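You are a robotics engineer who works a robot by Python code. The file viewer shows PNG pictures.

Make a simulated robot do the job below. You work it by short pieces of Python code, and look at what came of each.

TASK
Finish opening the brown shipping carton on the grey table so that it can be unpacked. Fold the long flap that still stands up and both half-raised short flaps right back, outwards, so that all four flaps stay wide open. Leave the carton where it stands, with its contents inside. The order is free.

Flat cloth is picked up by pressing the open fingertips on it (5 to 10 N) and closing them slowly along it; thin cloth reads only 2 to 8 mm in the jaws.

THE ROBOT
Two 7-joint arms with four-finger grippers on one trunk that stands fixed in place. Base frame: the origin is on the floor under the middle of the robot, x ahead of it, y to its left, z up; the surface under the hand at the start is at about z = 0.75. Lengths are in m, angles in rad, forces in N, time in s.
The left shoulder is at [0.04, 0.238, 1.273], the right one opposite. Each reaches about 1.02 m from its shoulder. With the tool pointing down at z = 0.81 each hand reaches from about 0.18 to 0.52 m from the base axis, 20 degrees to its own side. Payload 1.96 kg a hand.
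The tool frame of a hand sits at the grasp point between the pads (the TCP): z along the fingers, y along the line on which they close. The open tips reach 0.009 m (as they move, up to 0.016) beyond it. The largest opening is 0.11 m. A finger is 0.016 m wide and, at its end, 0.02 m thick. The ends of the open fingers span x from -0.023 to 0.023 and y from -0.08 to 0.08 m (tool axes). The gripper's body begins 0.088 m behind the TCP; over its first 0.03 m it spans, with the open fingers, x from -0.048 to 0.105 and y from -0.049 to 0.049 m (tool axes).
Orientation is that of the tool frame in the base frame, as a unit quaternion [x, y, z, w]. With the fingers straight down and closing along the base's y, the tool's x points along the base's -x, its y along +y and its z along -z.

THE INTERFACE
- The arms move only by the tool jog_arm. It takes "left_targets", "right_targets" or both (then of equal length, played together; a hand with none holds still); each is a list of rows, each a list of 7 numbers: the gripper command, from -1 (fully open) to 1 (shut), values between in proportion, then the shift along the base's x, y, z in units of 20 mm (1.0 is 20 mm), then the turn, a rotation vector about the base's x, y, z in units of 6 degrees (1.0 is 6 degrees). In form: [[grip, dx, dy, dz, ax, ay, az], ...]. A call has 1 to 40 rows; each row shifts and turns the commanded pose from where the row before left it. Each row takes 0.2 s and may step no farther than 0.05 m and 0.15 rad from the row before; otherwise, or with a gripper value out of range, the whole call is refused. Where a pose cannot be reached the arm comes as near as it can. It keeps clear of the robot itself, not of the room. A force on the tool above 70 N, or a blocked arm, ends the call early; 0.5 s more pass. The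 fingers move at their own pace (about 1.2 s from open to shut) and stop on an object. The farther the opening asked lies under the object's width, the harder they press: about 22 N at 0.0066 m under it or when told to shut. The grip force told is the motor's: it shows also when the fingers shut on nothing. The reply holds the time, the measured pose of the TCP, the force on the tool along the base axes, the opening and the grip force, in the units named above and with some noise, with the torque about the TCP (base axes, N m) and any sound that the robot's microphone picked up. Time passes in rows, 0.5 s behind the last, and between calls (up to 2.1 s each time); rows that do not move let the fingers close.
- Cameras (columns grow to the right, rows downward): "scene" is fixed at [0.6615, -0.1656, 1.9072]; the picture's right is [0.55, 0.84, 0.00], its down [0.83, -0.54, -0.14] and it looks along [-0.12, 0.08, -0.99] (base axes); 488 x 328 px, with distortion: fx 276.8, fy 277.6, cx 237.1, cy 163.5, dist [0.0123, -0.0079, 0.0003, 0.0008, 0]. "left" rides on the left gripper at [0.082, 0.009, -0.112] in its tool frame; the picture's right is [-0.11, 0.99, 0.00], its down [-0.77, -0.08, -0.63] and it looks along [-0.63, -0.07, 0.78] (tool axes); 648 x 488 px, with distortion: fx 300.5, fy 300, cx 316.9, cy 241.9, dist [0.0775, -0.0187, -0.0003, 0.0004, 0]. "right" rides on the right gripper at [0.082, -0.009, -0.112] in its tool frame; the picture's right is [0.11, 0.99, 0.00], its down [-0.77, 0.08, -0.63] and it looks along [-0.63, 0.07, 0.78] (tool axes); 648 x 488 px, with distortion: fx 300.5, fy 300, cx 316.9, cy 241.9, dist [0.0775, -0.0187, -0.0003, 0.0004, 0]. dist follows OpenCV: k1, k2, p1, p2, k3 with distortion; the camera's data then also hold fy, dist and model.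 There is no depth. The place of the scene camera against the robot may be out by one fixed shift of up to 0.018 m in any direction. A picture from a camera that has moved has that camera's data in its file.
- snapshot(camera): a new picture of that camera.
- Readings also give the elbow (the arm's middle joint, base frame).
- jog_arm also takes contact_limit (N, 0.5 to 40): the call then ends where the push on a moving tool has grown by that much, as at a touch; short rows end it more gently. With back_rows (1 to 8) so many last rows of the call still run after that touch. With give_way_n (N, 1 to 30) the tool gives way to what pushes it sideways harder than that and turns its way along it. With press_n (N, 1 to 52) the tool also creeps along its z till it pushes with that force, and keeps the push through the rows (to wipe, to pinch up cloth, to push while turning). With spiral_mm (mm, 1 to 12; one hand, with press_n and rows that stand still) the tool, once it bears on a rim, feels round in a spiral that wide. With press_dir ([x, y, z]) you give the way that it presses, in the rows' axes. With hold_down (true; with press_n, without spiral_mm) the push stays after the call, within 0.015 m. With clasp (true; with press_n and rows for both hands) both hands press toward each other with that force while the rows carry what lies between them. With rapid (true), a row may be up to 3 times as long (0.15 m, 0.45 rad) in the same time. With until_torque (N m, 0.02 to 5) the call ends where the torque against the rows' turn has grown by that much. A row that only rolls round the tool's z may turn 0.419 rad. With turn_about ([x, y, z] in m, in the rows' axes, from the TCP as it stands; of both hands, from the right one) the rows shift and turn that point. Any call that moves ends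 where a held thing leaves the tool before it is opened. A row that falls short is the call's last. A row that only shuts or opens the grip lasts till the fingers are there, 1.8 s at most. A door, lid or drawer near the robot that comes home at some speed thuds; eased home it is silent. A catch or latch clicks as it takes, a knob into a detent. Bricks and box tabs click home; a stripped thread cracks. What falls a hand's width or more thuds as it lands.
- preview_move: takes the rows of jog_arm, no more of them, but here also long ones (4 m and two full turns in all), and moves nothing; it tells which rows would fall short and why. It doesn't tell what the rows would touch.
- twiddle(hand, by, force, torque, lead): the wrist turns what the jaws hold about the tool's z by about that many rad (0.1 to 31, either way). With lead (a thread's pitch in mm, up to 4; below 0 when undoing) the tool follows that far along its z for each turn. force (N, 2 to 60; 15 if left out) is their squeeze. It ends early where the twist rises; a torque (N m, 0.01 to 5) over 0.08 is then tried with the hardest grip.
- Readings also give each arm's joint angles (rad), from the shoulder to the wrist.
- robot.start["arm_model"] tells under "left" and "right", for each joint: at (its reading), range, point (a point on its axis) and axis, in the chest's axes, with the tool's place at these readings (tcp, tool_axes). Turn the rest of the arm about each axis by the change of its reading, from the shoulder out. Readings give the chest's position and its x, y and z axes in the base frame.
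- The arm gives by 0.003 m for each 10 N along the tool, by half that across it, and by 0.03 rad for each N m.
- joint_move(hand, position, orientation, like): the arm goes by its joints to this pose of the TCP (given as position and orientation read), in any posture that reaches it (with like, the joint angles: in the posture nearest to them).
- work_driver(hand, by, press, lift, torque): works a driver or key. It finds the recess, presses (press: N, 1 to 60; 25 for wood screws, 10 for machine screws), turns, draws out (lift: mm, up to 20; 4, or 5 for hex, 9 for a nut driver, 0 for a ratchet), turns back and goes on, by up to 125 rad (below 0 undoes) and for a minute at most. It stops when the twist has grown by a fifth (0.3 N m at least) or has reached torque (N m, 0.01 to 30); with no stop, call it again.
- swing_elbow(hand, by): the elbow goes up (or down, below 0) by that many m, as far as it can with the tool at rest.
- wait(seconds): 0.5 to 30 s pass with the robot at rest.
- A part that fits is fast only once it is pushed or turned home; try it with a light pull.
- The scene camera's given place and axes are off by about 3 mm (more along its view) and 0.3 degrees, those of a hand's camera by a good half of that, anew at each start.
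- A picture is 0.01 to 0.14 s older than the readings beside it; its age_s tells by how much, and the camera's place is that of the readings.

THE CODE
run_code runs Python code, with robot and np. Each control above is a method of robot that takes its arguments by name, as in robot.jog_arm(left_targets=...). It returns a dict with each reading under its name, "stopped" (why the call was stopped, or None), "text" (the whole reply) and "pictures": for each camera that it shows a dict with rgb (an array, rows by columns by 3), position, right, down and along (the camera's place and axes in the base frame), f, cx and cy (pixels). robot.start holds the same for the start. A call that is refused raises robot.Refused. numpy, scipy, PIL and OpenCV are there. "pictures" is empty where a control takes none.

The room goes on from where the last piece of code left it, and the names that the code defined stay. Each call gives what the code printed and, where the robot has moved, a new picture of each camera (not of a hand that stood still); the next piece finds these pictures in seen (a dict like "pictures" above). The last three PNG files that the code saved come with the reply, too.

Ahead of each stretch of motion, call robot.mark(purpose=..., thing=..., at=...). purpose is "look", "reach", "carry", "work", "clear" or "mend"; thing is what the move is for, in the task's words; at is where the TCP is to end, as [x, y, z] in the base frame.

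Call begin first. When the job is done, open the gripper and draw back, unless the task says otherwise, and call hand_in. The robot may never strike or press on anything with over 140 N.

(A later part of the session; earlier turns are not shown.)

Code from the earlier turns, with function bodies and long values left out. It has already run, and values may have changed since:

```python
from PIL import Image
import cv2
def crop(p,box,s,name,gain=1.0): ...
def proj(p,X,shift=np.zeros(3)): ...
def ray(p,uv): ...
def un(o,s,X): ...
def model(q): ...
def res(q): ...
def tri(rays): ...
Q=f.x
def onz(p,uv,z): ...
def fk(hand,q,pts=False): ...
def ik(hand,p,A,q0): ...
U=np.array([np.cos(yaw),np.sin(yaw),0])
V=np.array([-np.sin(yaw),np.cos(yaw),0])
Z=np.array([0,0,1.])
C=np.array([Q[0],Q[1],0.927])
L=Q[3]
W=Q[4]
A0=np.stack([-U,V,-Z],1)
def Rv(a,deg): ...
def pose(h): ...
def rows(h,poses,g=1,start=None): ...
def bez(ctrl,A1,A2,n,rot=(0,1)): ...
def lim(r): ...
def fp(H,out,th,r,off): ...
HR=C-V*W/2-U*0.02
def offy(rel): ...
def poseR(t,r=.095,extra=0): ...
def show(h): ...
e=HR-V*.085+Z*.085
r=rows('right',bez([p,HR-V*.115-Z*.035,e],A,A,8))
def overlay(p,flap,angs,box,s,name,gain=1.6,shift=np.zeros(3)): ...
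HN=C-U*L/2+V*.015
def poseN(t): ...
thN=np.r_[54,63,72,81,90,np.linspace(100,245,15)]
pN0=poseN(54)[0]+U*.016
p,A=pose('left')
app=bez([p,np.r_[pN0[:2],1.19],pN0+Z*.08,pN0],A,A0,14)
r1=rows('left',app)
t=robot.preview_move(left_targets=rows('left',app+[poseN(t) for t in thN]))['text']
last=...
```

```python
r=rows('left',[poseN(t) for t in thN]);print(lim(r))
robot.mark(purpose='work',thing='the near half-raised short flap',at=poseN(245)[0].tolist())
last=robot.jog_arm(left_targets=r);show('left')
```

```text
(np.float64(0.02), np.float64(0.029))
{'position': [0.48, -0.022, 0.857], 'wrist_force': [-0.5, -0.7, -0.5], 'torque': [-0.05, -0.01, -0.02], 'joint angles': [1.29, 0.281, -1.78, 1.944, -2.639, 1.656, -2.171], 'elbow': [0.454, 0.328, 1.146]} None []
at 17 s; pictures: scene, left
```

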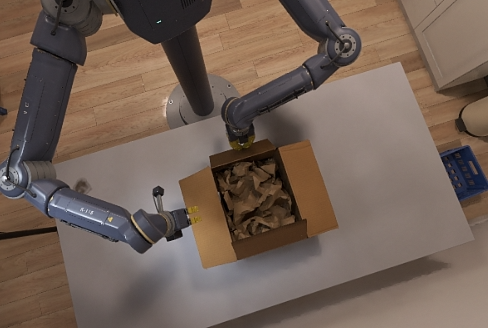

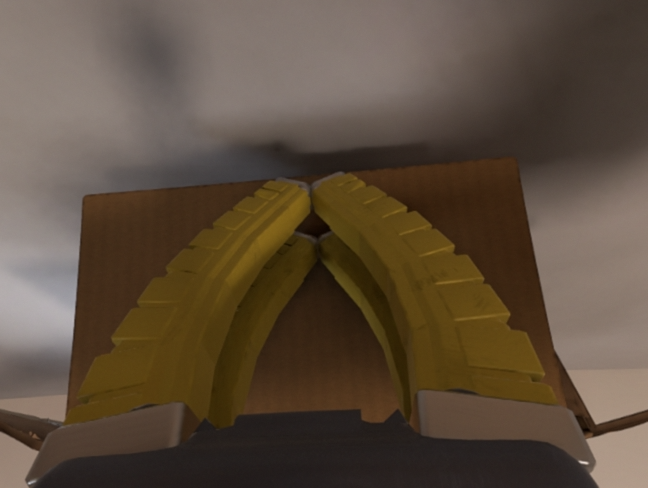

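```python
p,A=pose('left')
e=np.array([.44,.09,1.13])
path=bez([p,HN-U*.125-Z*.03,HN-U*.11+Z*.08,e],A,A,13)
r=rows('left',path,g=[1]*6+[-1]*7);print(lim(r))
t=robot.preview_move(left_targets=r)['text'];print(t)
if 'every row is in reach' in t:
    robot.mark(purpose='clear',thing='the near half-raised short flap',at=e.tolist())
    last=robot.jog_arm(left_targets=r);show('left')
```

```text
(np.float64(0.028), np.float64(0.0))
every row is in reach
{'position': [0.442, 0.091, 1.132], 'wrist_force': [0.6, 0.2, 0.7], 'torque': [0.02, -0.02, -0.01], 'joint angles': [1.726, 0.567, -1.491, 2.313, -2.196, 1.92, -2.293], 'elbow': [0.428, 0.447, 1.338]} None []
at 20 s; pictures: scene, left
```

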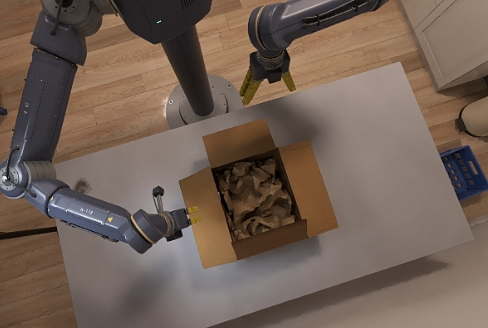

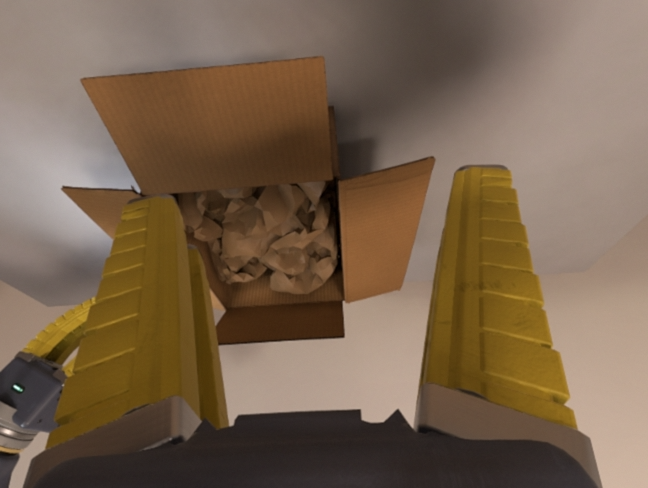

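```python
overlay(seen['left'],'NRL',[180,195,210],(40,30,460,360),3,'a.png',1.3)
HF=C+U*L/2-V*.07
def poseF(t):
    ph=np.interp(t,[54,180,210,242],[62,62,66,70]);A=Rv(V,-(90-ph))@A0
    if t<=ph+1:
        return fp(HF,U,t,.126,0)+A[:,0]*.025+A[:,2]*.028,A
    n=-np.sin(np.radians(t))*U-np.cos(np.radians(t))*Z
    off=.002+.023*abs(A[:,0]@n)+.013*max(0,-A[:,2]@n)
    return fp(HF,U,t,np.interp(t,[65,130,200,242],[.097,.085,.072,.068]),off),A
thF=np.r_[54,63,np.linspace(72,242,17)]
pF0=poseF(54)[0]+poseF(54)[1][:,0]*.016;AF=poseF(54)[1]
p,A=pose('right')
app=bez([p,p+Z*.05+V*.06,pF0-AF[:,2]*.05-U*.02,pF0],A,AF,10,rot=(0,.95))
print(lim(rows('right',app)),np.round([[ (a[0]-C)@U,(a[0]-C)@V,a[0][2]] for a in app],3))
print(robot.preview_move(right_targets=rows('right',app+[poseF(t) for t in thF]))['text'])
q=np.array(last['right_joint angles'])
for t in thF:
    pp,AA=poseF(t);q,e1,e2=ik('right',pp,AA,q)
    sh=lambda x:np.round([(x-HF)@U,(x-HF)@Z],3)
    print(round(t),sh(pp),'cam',sh(pp+AA@[.105,0,-.088]),'fingerbase',sh(pp+AA@[.023,0,-.088]),np.round(q,2),round(e1,4),round(np.linalg.norm(pp-AA[:,2]*.228-[.04,-.238,1.273]),3))
```

```text
(np.float64(0.025), np.float64(0.087)) [[-0.019 -0.202  1.016]
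 [-0.017 -0.185  1.026]
 [-0.012 -0.162  1.034]
 [-0.003 -0.139  1.036]
 [ 0.008 -0.117  1.033]
 [ 0.021 -0.097  1.025]
 [ 0.037 -0.082  1.013]
 [ 0.052 -0.073  1.   ]
 [ 0.062 -0.07   0.99 ]
 [ 0.067 -0.07   0.985]]
right hand would fall short: row 26, 27 (row 26: the arm is stretched; short by 0.004 m and 0.017 rad; no clear posture reaches the last pose from here; it does with the tool turned by [0.227, -0.454, 0.122] rad about the base axes)
54 [-0.083  0.065] cam [-0.217  0.094] fingerbase [-0.145  0.132] [ 1.39  0.52 -1.49  1.51 -2.71  1.7  -2.34] 0.0 0.621
63 [-0.066  0.076] cam [-0.2    0.104] fingerbase [-0.128  0.143] [ 1.41  0.51 -1.48  1.45 -2.69  1.68 -2.39] 0.0 0.636
72 [-0.055  0.083] cam [-0.189  0.111] fingerbase [-0.117  0.15 ] [ 1.42  0.5  -1.48  1.41 -2.67  1.67 -2.41] 0.0 0.645
83 [-0.04   0.089] cam [-0.174  0.118] fingerbase [-0.102  0.156] [ 1.43  0.48 -1.47  1.35 -2.65  1.66 -2.45] 0.0 0.658
93 [-0.023  0.093] cam [-0.157  0.122] fingerbase [-0.085  0.16 ] [ 1.44  0.46 -1.46  1.27 -2.63  1.63 -2.49] 0.0 0.674
104 [-0.005  0.094] cam [-0.139  0.122] fingerbase [-0.067  0.161] [ 1.44  0.43 -1.45  1.19 -2.61  1.6  -2.54] 0.0 0.69
114 [0.012 0.091] cam [-0.122  0.119] fingerbase [-0.049  0.158] [ 1.43  0.4  -1.44  1.1  -2.59  1.57 -2.58] 0.0 0.707
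125 [0.03  0.084] cam [-0.104  0.112] fingerbase [-0.032  0.151] [ 1.42  0.37 -1.42  0.99 -2.58  1.52 -2.62] 0.0 0.724
136 [0.046 0.074] cam [-0.088  0.102] fingerbase [-0.016  0.14 ] [ 1.41  0.33 -1.41  0.89 -2.56  1.47 -2.67] 0.0 0.739
146 [0.059 0.06 ] cam [-0.075  0.088] fingerbase [-0.003  0.127] [ 1.4   0.29 -1.39  0.78 -2.54  1.42 -2.71] 0.0 0.753
157 [0.067 0.047] cam [-0.067  0.075] fingerbase [0.005 0.114] [ 1.38  0.25 -1.38  0.69 -2.53  1.38 -2.74] 0.0 0.763
168 [0.072 0.037] cam [-0.062  0.065] fingerbase [0.01  0.104] [ 1.38  0.23 -1.37  0.63 -2.52  1.34 -2.76] 0.0 0.768
178 [0.075 0.026] cam [-0.059  0.055] fingerbase [0.014 0.093] [ 1.36  0.2  -1.36  0.57 -2.51  1.31 -2.78] 0.0 0.773
189 [0.077 0.014] cam [-0.056  0.045] fingerbase [0.017 0.082] [ 1.36  0.16 -1.34  0.46 -2.48  1.28 -2.84] 0.0 0.78
200 [0.077 0.002] cam [-0.055  0.036] fingerbase [0.019 0.071] [ 1.36  0.09 -1.31  0.31 -2.44  1.24 -2.92] 0.0 0.787
210 [ 0.076 -0.011] cam [-0.056  0.027] fingerbase [0.019 0.06 ] [ 1.36  0.04 -1.32  0.17 -2.37  1.19 -2.98] 0.0008 0.792
221 [ 0.072 -0.024] cam [-0.059  0.017] fingerbase [0.016 0.048] [ 1.35  0.04 -1.32  0.17 -2.35  1.18 -2.98] 0.0014 0.795
231 [ 0.065 -0.037] cam [-0.065  0.007] fingerbase [0.011 0.037] [ 1.34  0.04 -1.38  0.17 -2.29  1.18 -2.98] 0.0015 0.795
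242 [ 0.055 -0.048] cam [-0.073 -0.001] fingerbase [0.004 0.027] [ 1.34  0.04 -1.51  0.17 -2.16  1.19 -2.98] 0.001 0.793
at 20 s; pictures: scene, a.png
```

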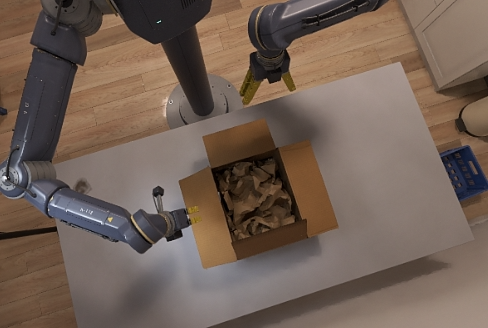

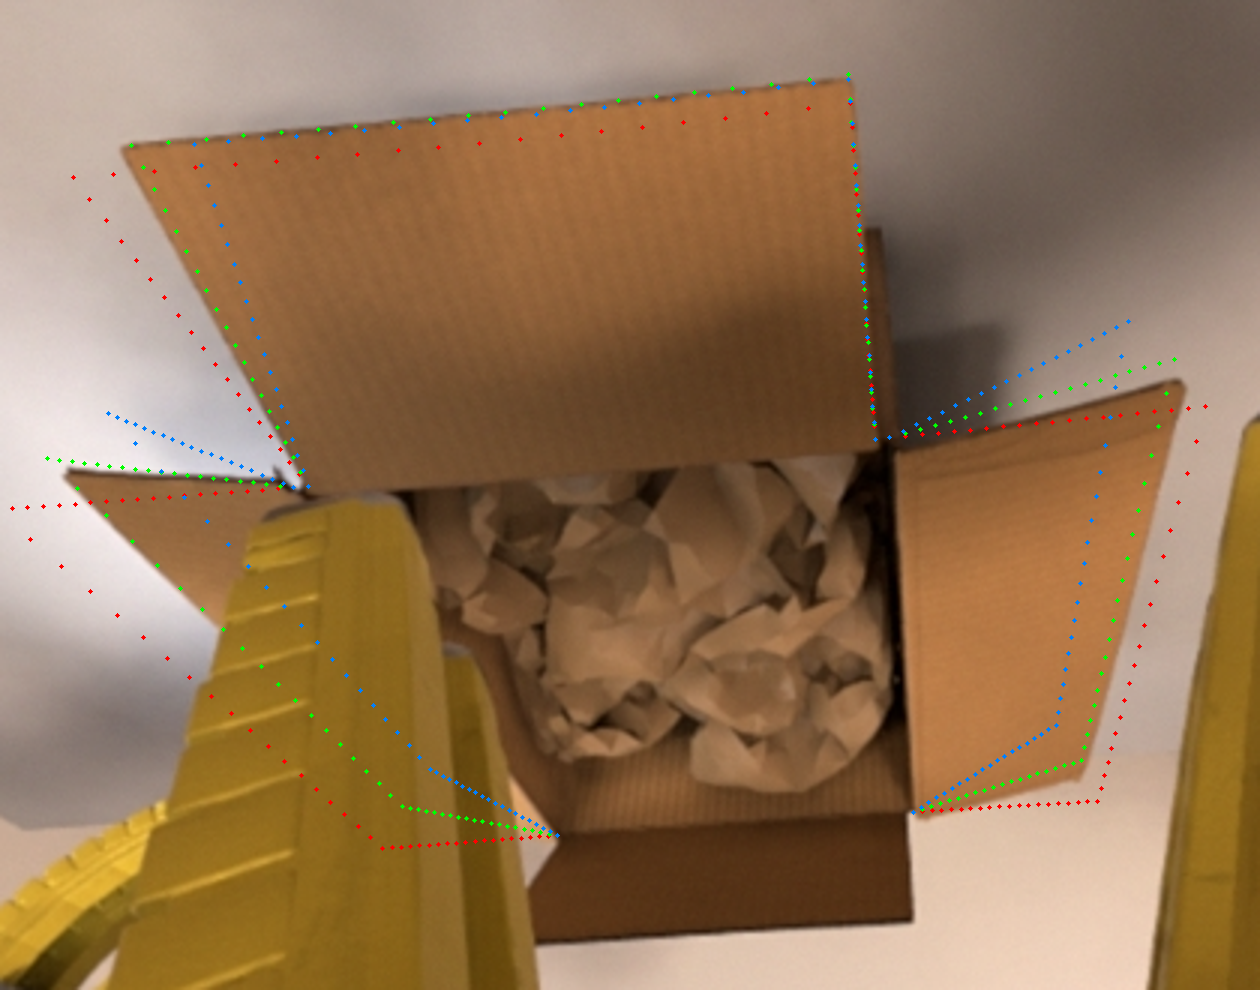

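```python
HF=C+U*L/2-V*.075
def poseF(t):
    ph=np.interp(t,[54,190,215,240],[60,59,62,66]);A=Rv(V,-(90-ph))@A0
    if t<=ph+4:
        return fp(HF,U,t,.126,0)+A[:,0]*.025+A[:,2]*.028,A
    n=-np.sin(np.radians(t))*U-np.cos(np.radians(t))*Z
    off=.002+.023*abs(A[:,0]@n)+.013*max(0,-A[:,2]@n)
    return fp(HF,U,t,np.interp(t,[65,130,200,240],[.097,.085,.071,.066]),off),A
thF=np.r_[54,63,np.linspace(72,240,17)]
pF0=poseF(54)[0]+poseF(54)[1][:,0]*.016;AF=poseF(54)[1]
p,A=pose('right')
app=bez([p,p+Z*.04+V*.07,pF0-AF[:,2]*.04-U*.02,pF0],A,AF,10,rot=(0,.95))
t=robot.preview_move(right_targets=rows('right',app+[poseF(t) for t in thF]))['text'];print(t)
print([round(np.linalg.norm(poseF(t)[0]-poseF(t)[1][:,2]*.228-[.04,-.238,1.273]),3) for t in thF[-6:]])
if 'every row is in reach' in t:
    robot.mark(purpose='reach',thing='the far half-raised short flap',at=pF0.tolist())
    last=robot.jog_arm(right_targets=rows('right',app));show('right')
```

```text
every row is in reach
[np.float64(0.765), np.float64(0.771), np.float64(0.775), np.float64(0.778), np.float64(0.78), np.float64(0.779)]
{'position': [0.74, -0.191, 0.985], 'wrist_force': [0.3, 0.2, 0.1], 'torque': [0.02, 0.01, 0.0], 'joint angles': [1.487, 0.541, -1.682, 1.583, -2.635, 1.58, -2.155], 'elbow': [0.437, -0.436, 1.239]} None []
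at 22 s; pictures: scene, right
```

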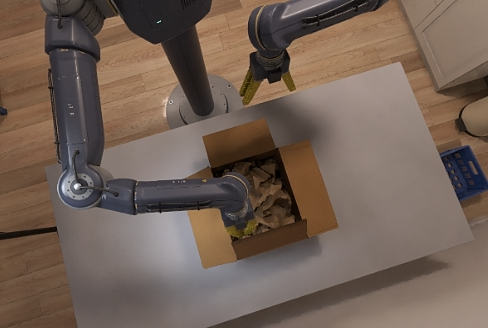

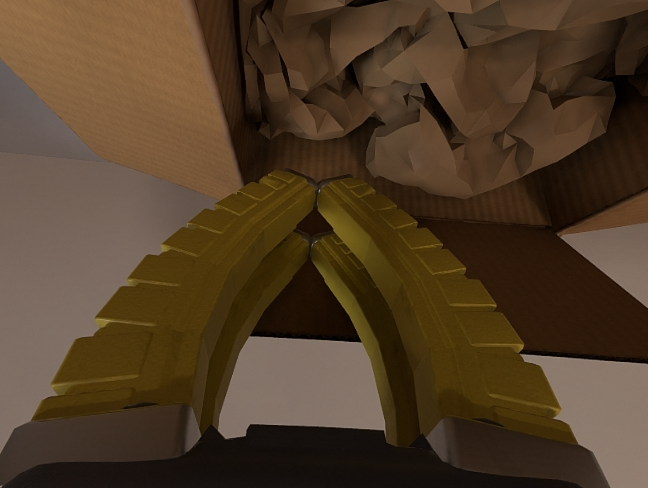

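```python
print(thF[-4])
robot.mark(purpose='work',thing='the far half-raised short flap',at=poseF(240)[0].tolist())
last=robot.jog_arm(right_targets=rows('right',[poseF(t) for t in thF[:-3]]));show('right');print(poseF(thF[-4])[0])
robot.snapshot(camera='left');
```

```text
208.5
{'position': [0.904, -0.243, 0.918], 'wrist_force': [-1.7, 0.0, 0.2], 'torque': [-0.01, 0.01, -0.03], 'joint angles': [1.37, 0.197, -1.564, 0.531, -2.3, 1.168, -2.712], 'elbow': [0.472, -0.293, 1.185]} None []
[ 0.90443314 -0.24138955  0.91856721]
at 26 s; pictures: scene, right
```

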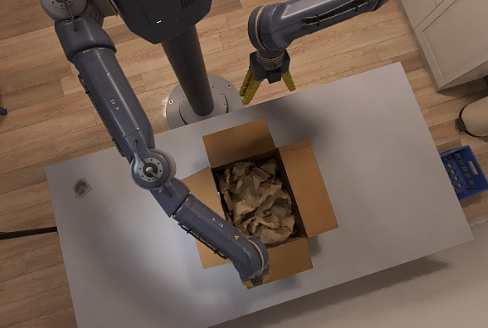

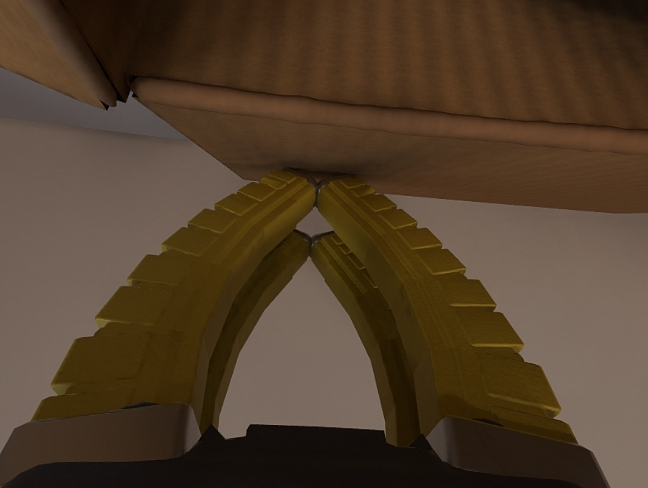

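```python
pl=robot.snapshot(camera='left')['pictures']['left']
crop(pl,(130,200,370,400),4,'a.png',1.5)
overlay(seen['scene'],'F',[195,210,225],(170,200,330,310),6,'b.png',shift=Q[14:17])
overlay(seen['right'],'F',[195,210,225],(0,0,648,300),2,'c.png')
```

```text
at 26 s; pictures: a.png, b.png, c.png
```

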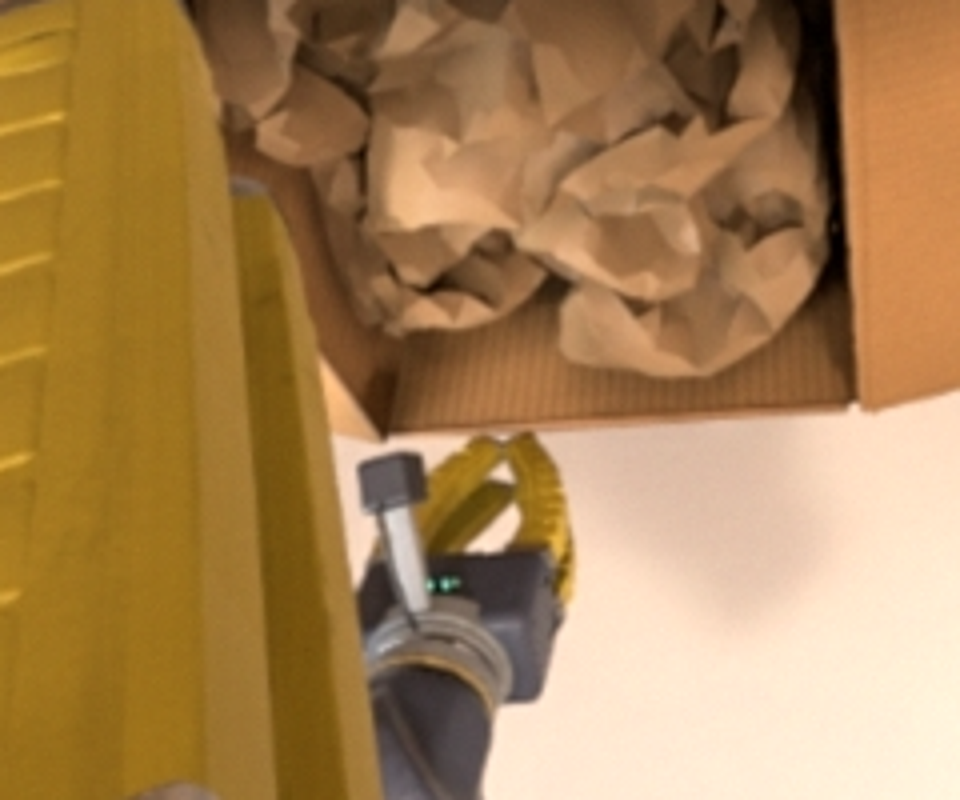

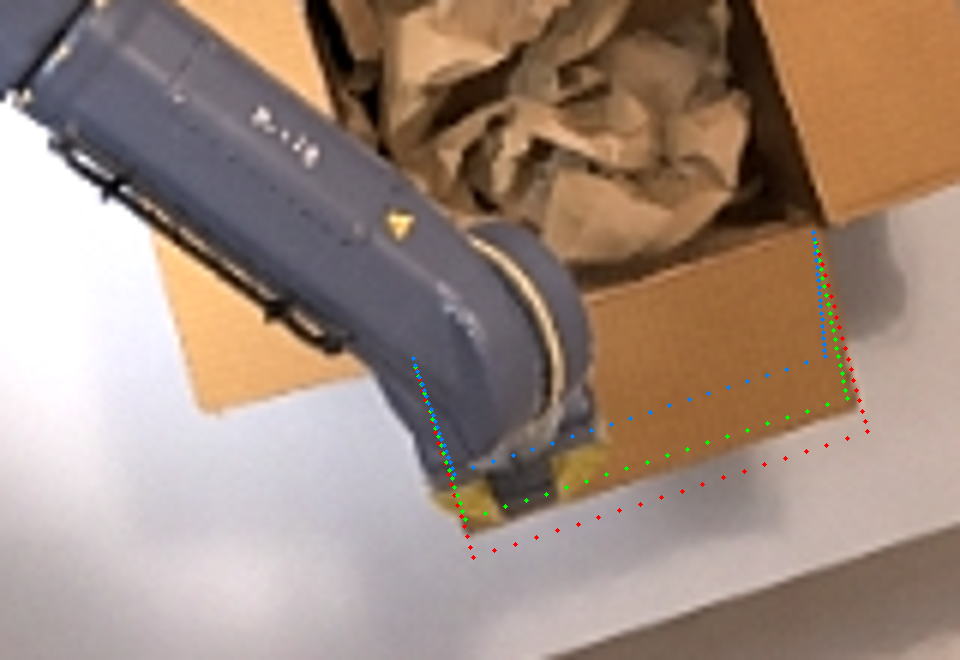

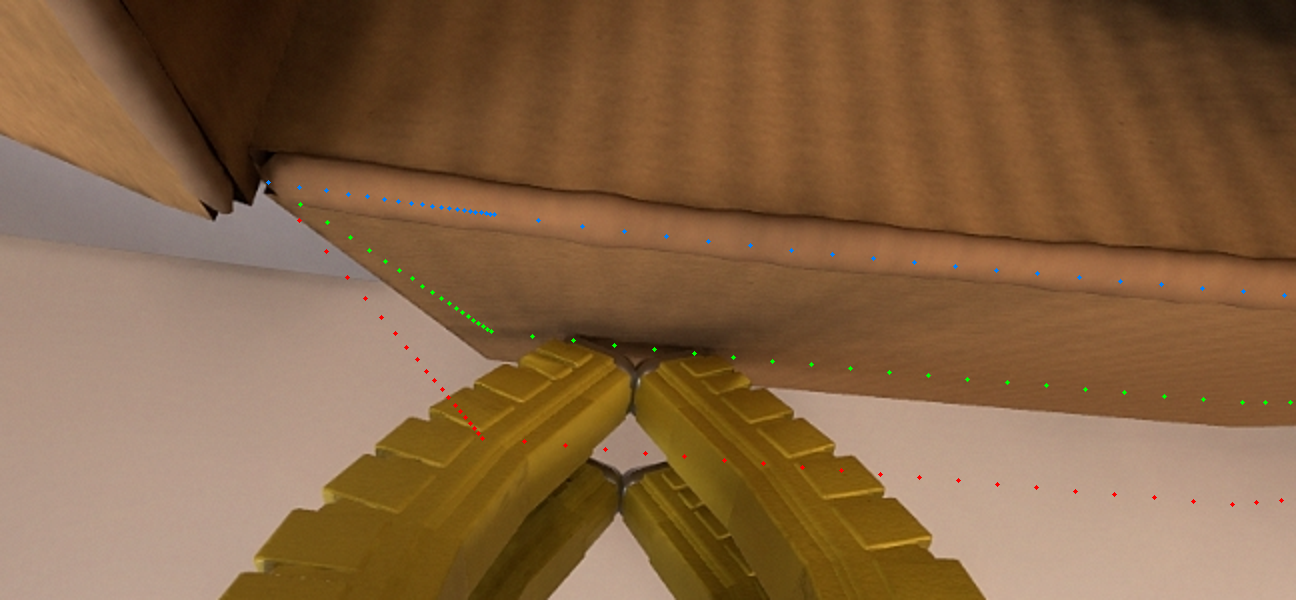

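```python
def poseF2(t):
    ph=np.interp(t,[208,245],[61.3,68]);A=Rv(V,-(90-ph))@A0
    n=-np.sin(np.radians(t))*U-np.cos(np.radians(t))*Z
    return fp(HF,U,t,np.interp(t,[208,245],[.07,.068]),.002+.023*abs(A[:,0]@n)+.013*max(0,-A[:,2]@n)),A
r=rows('right',[poseF2(t) for t in(216,225,234,241,245)])
t=robot.preview_move(right_targets=r)['text'];print(t)
if 'every row is in reach' in t:
    robot.mark(purpose='work',thing='the far half-raised short flap',at=poseF2(245)[0].tolist())
    last=robot.jog_arm(right_targets=r);show('right')
    overlay(robot.snapshot(camera='scene')['pictures']['scene'],'F',[230,245,260],(170,200,330,310),6,'b.png',shift=Q[14:17])
```

```text
every row is in reach
{'position': [0.881, -0.235, 0.878], 'wrist_force': [-0.2, -1.0, 0.7], 'torque': [0.02, -0.01, -0.01], 'joint angles': [1.328, 0.147, -1.55, 0.417, -2.227, 1.208, -2.82], 'elbow': [0.469, -0.271, 1.166]} None []
at 27 s; pictures: scene, right, b.png
```

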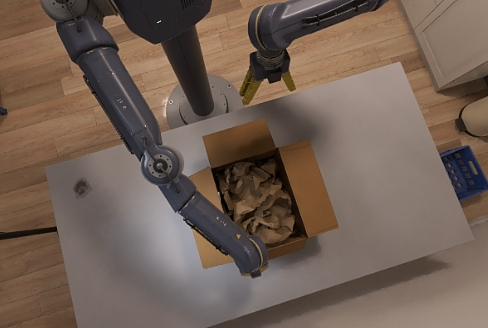

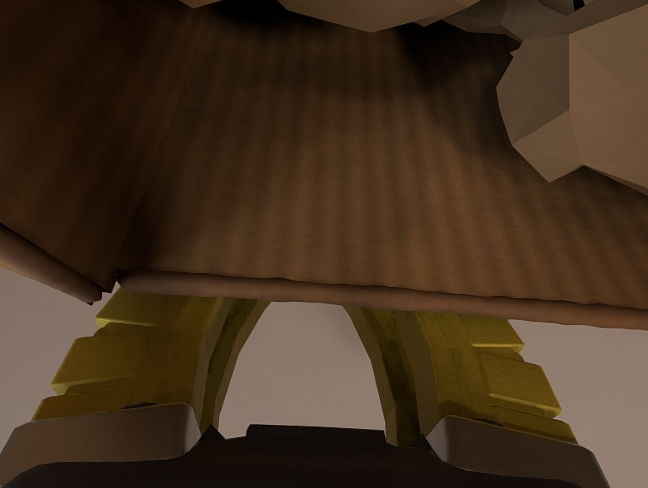

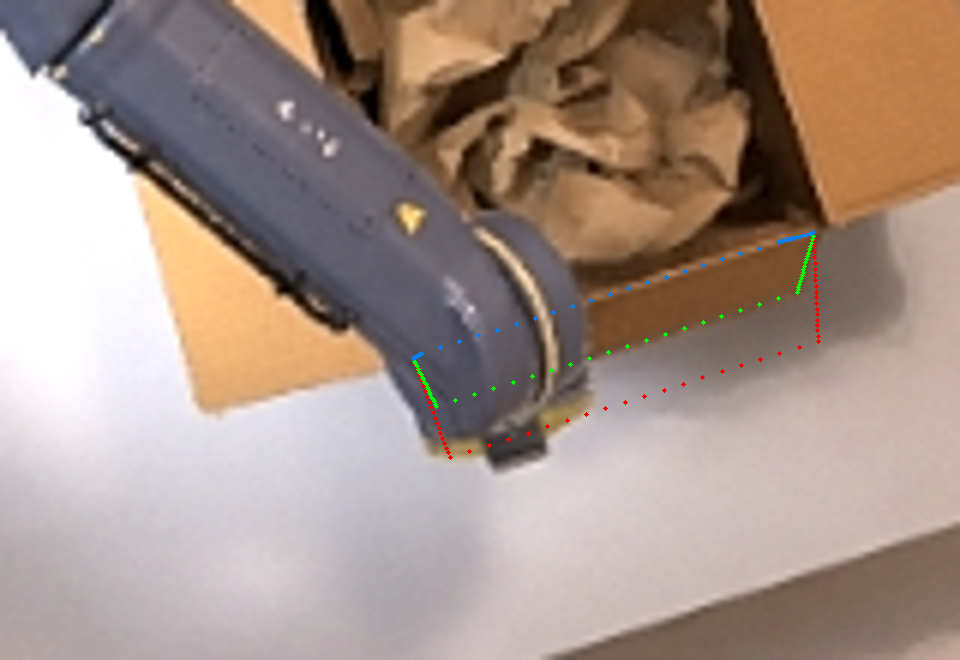

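```python
back=[poseF2(236),poseF2(220),poseF(200)]
p,A=back[-1];e=np.array([.52,-.33,1.15])
ctrl=np.array([p,p+Z*.13,e+[.15,0,0],e])
pth=bez(ctrl,A,A,15)
r=rows('right',back+pth,g=[1]*8+[-1]*10);print(lim(r))
t=robot.preview_move(right_targets=r)['text'];print(t)
if 'every row is in reach' in t:
    robot.mark(purpose='clear',thing='the far half-raised short flap',at=e.tolist())
    last=robot.jog_arm(right_targets=r);show('right');print(last['right_gripper_width'],last['left_gripper_width'])
    overlay(robot.snapshot(camera='scene')['pictures']['scene'],'FNRL',[165,180,195],(160,105,360,305),5,'a.png',shift=Q[14:17])
    overlay(robot.snapshot(camera='left')['pictures']['left'],'FNRL',[165,180,195],(40,30,460,380),3,'b.png',1.3)
```

```text
(np.float64(0.038), np.float64(0.057))
every row is in reach
{'position': [0.522, -0.328, 1.148], 'wrist_force': [-0.7, 0.2, 0.1], 'torque': [0.0, -0.02, 0.03], 'joint angles': [1.852, 1.075, -1.679, 2.325, -2.508, 1.892, -2.215], 'elbow': [0.271, -0.613, 1.335]} None []
0.11 0.1099
at 31 s; pictures: scene, right, a.png, b.png
```

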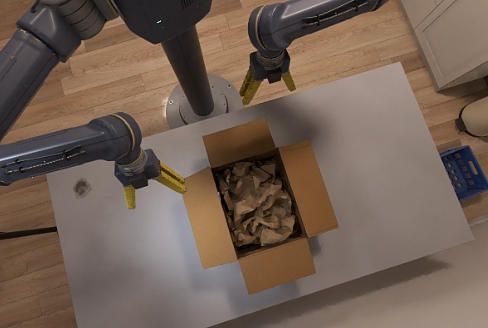

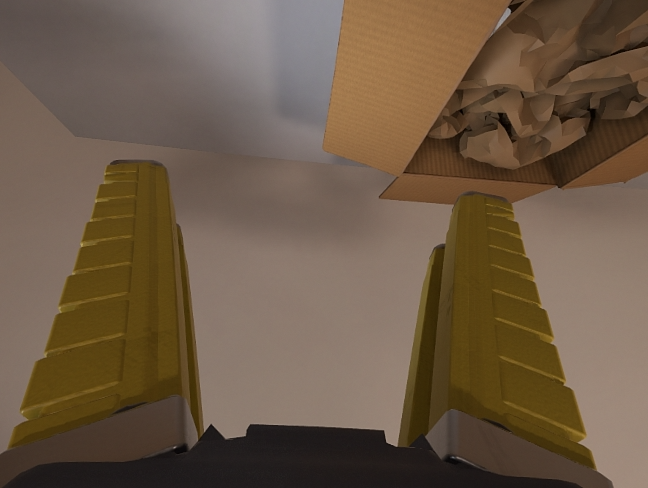

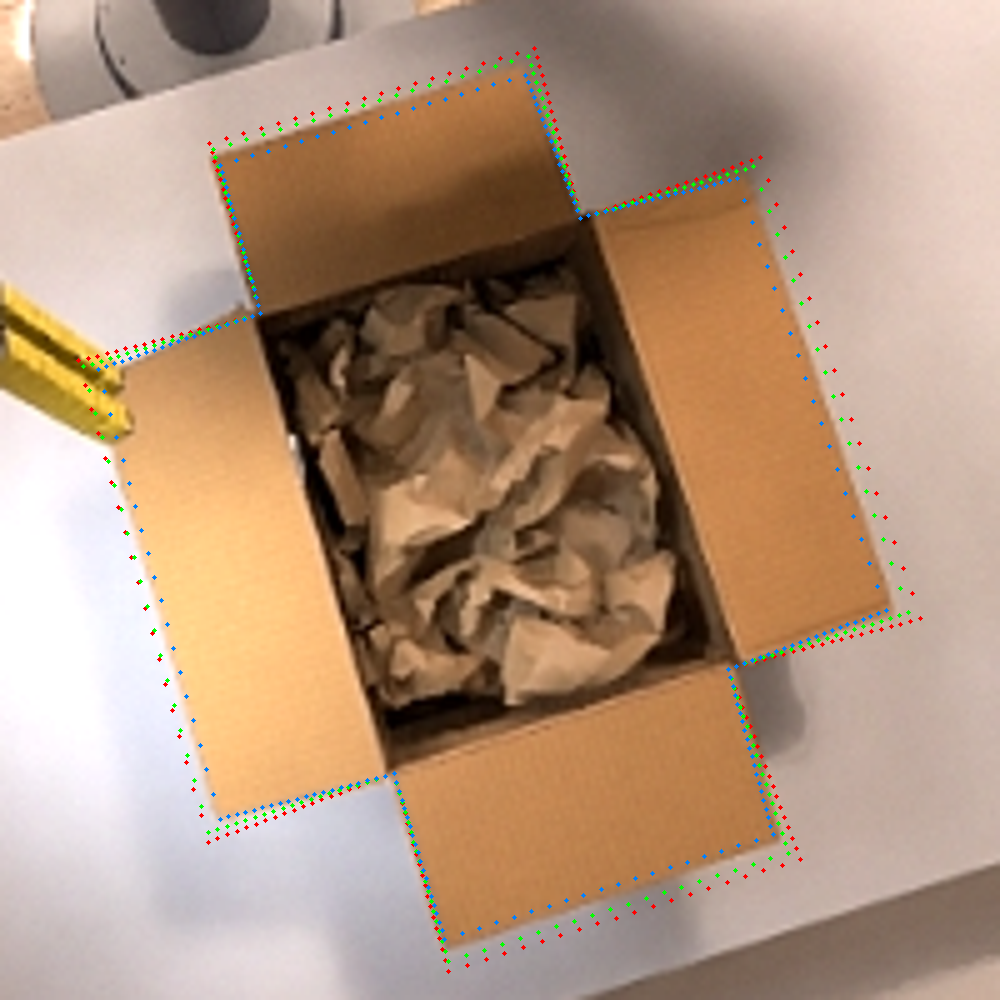

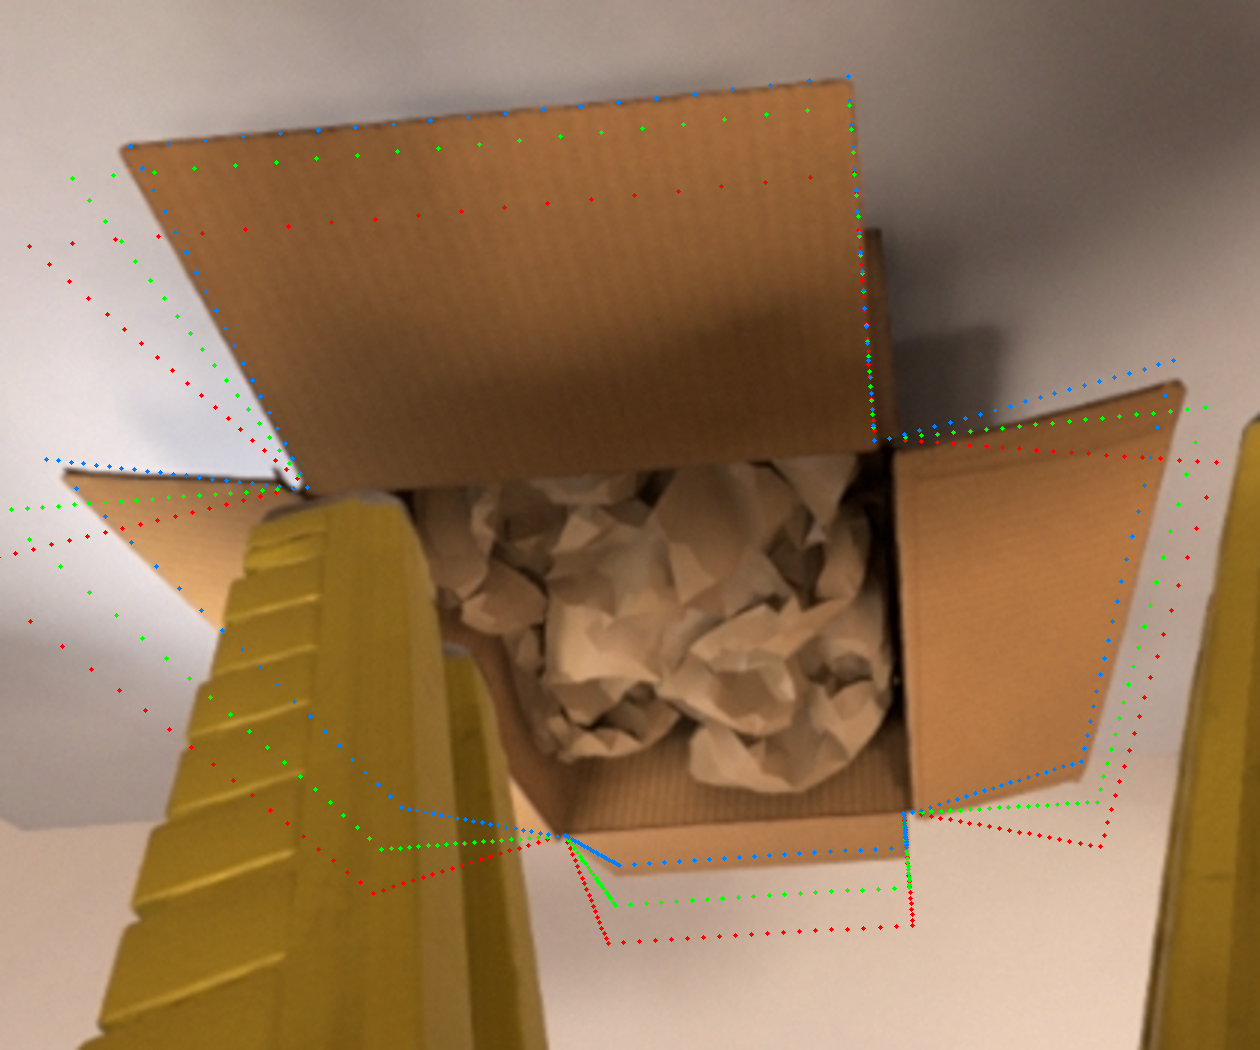

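Request:
hand_in()

```text
Handed in.
```

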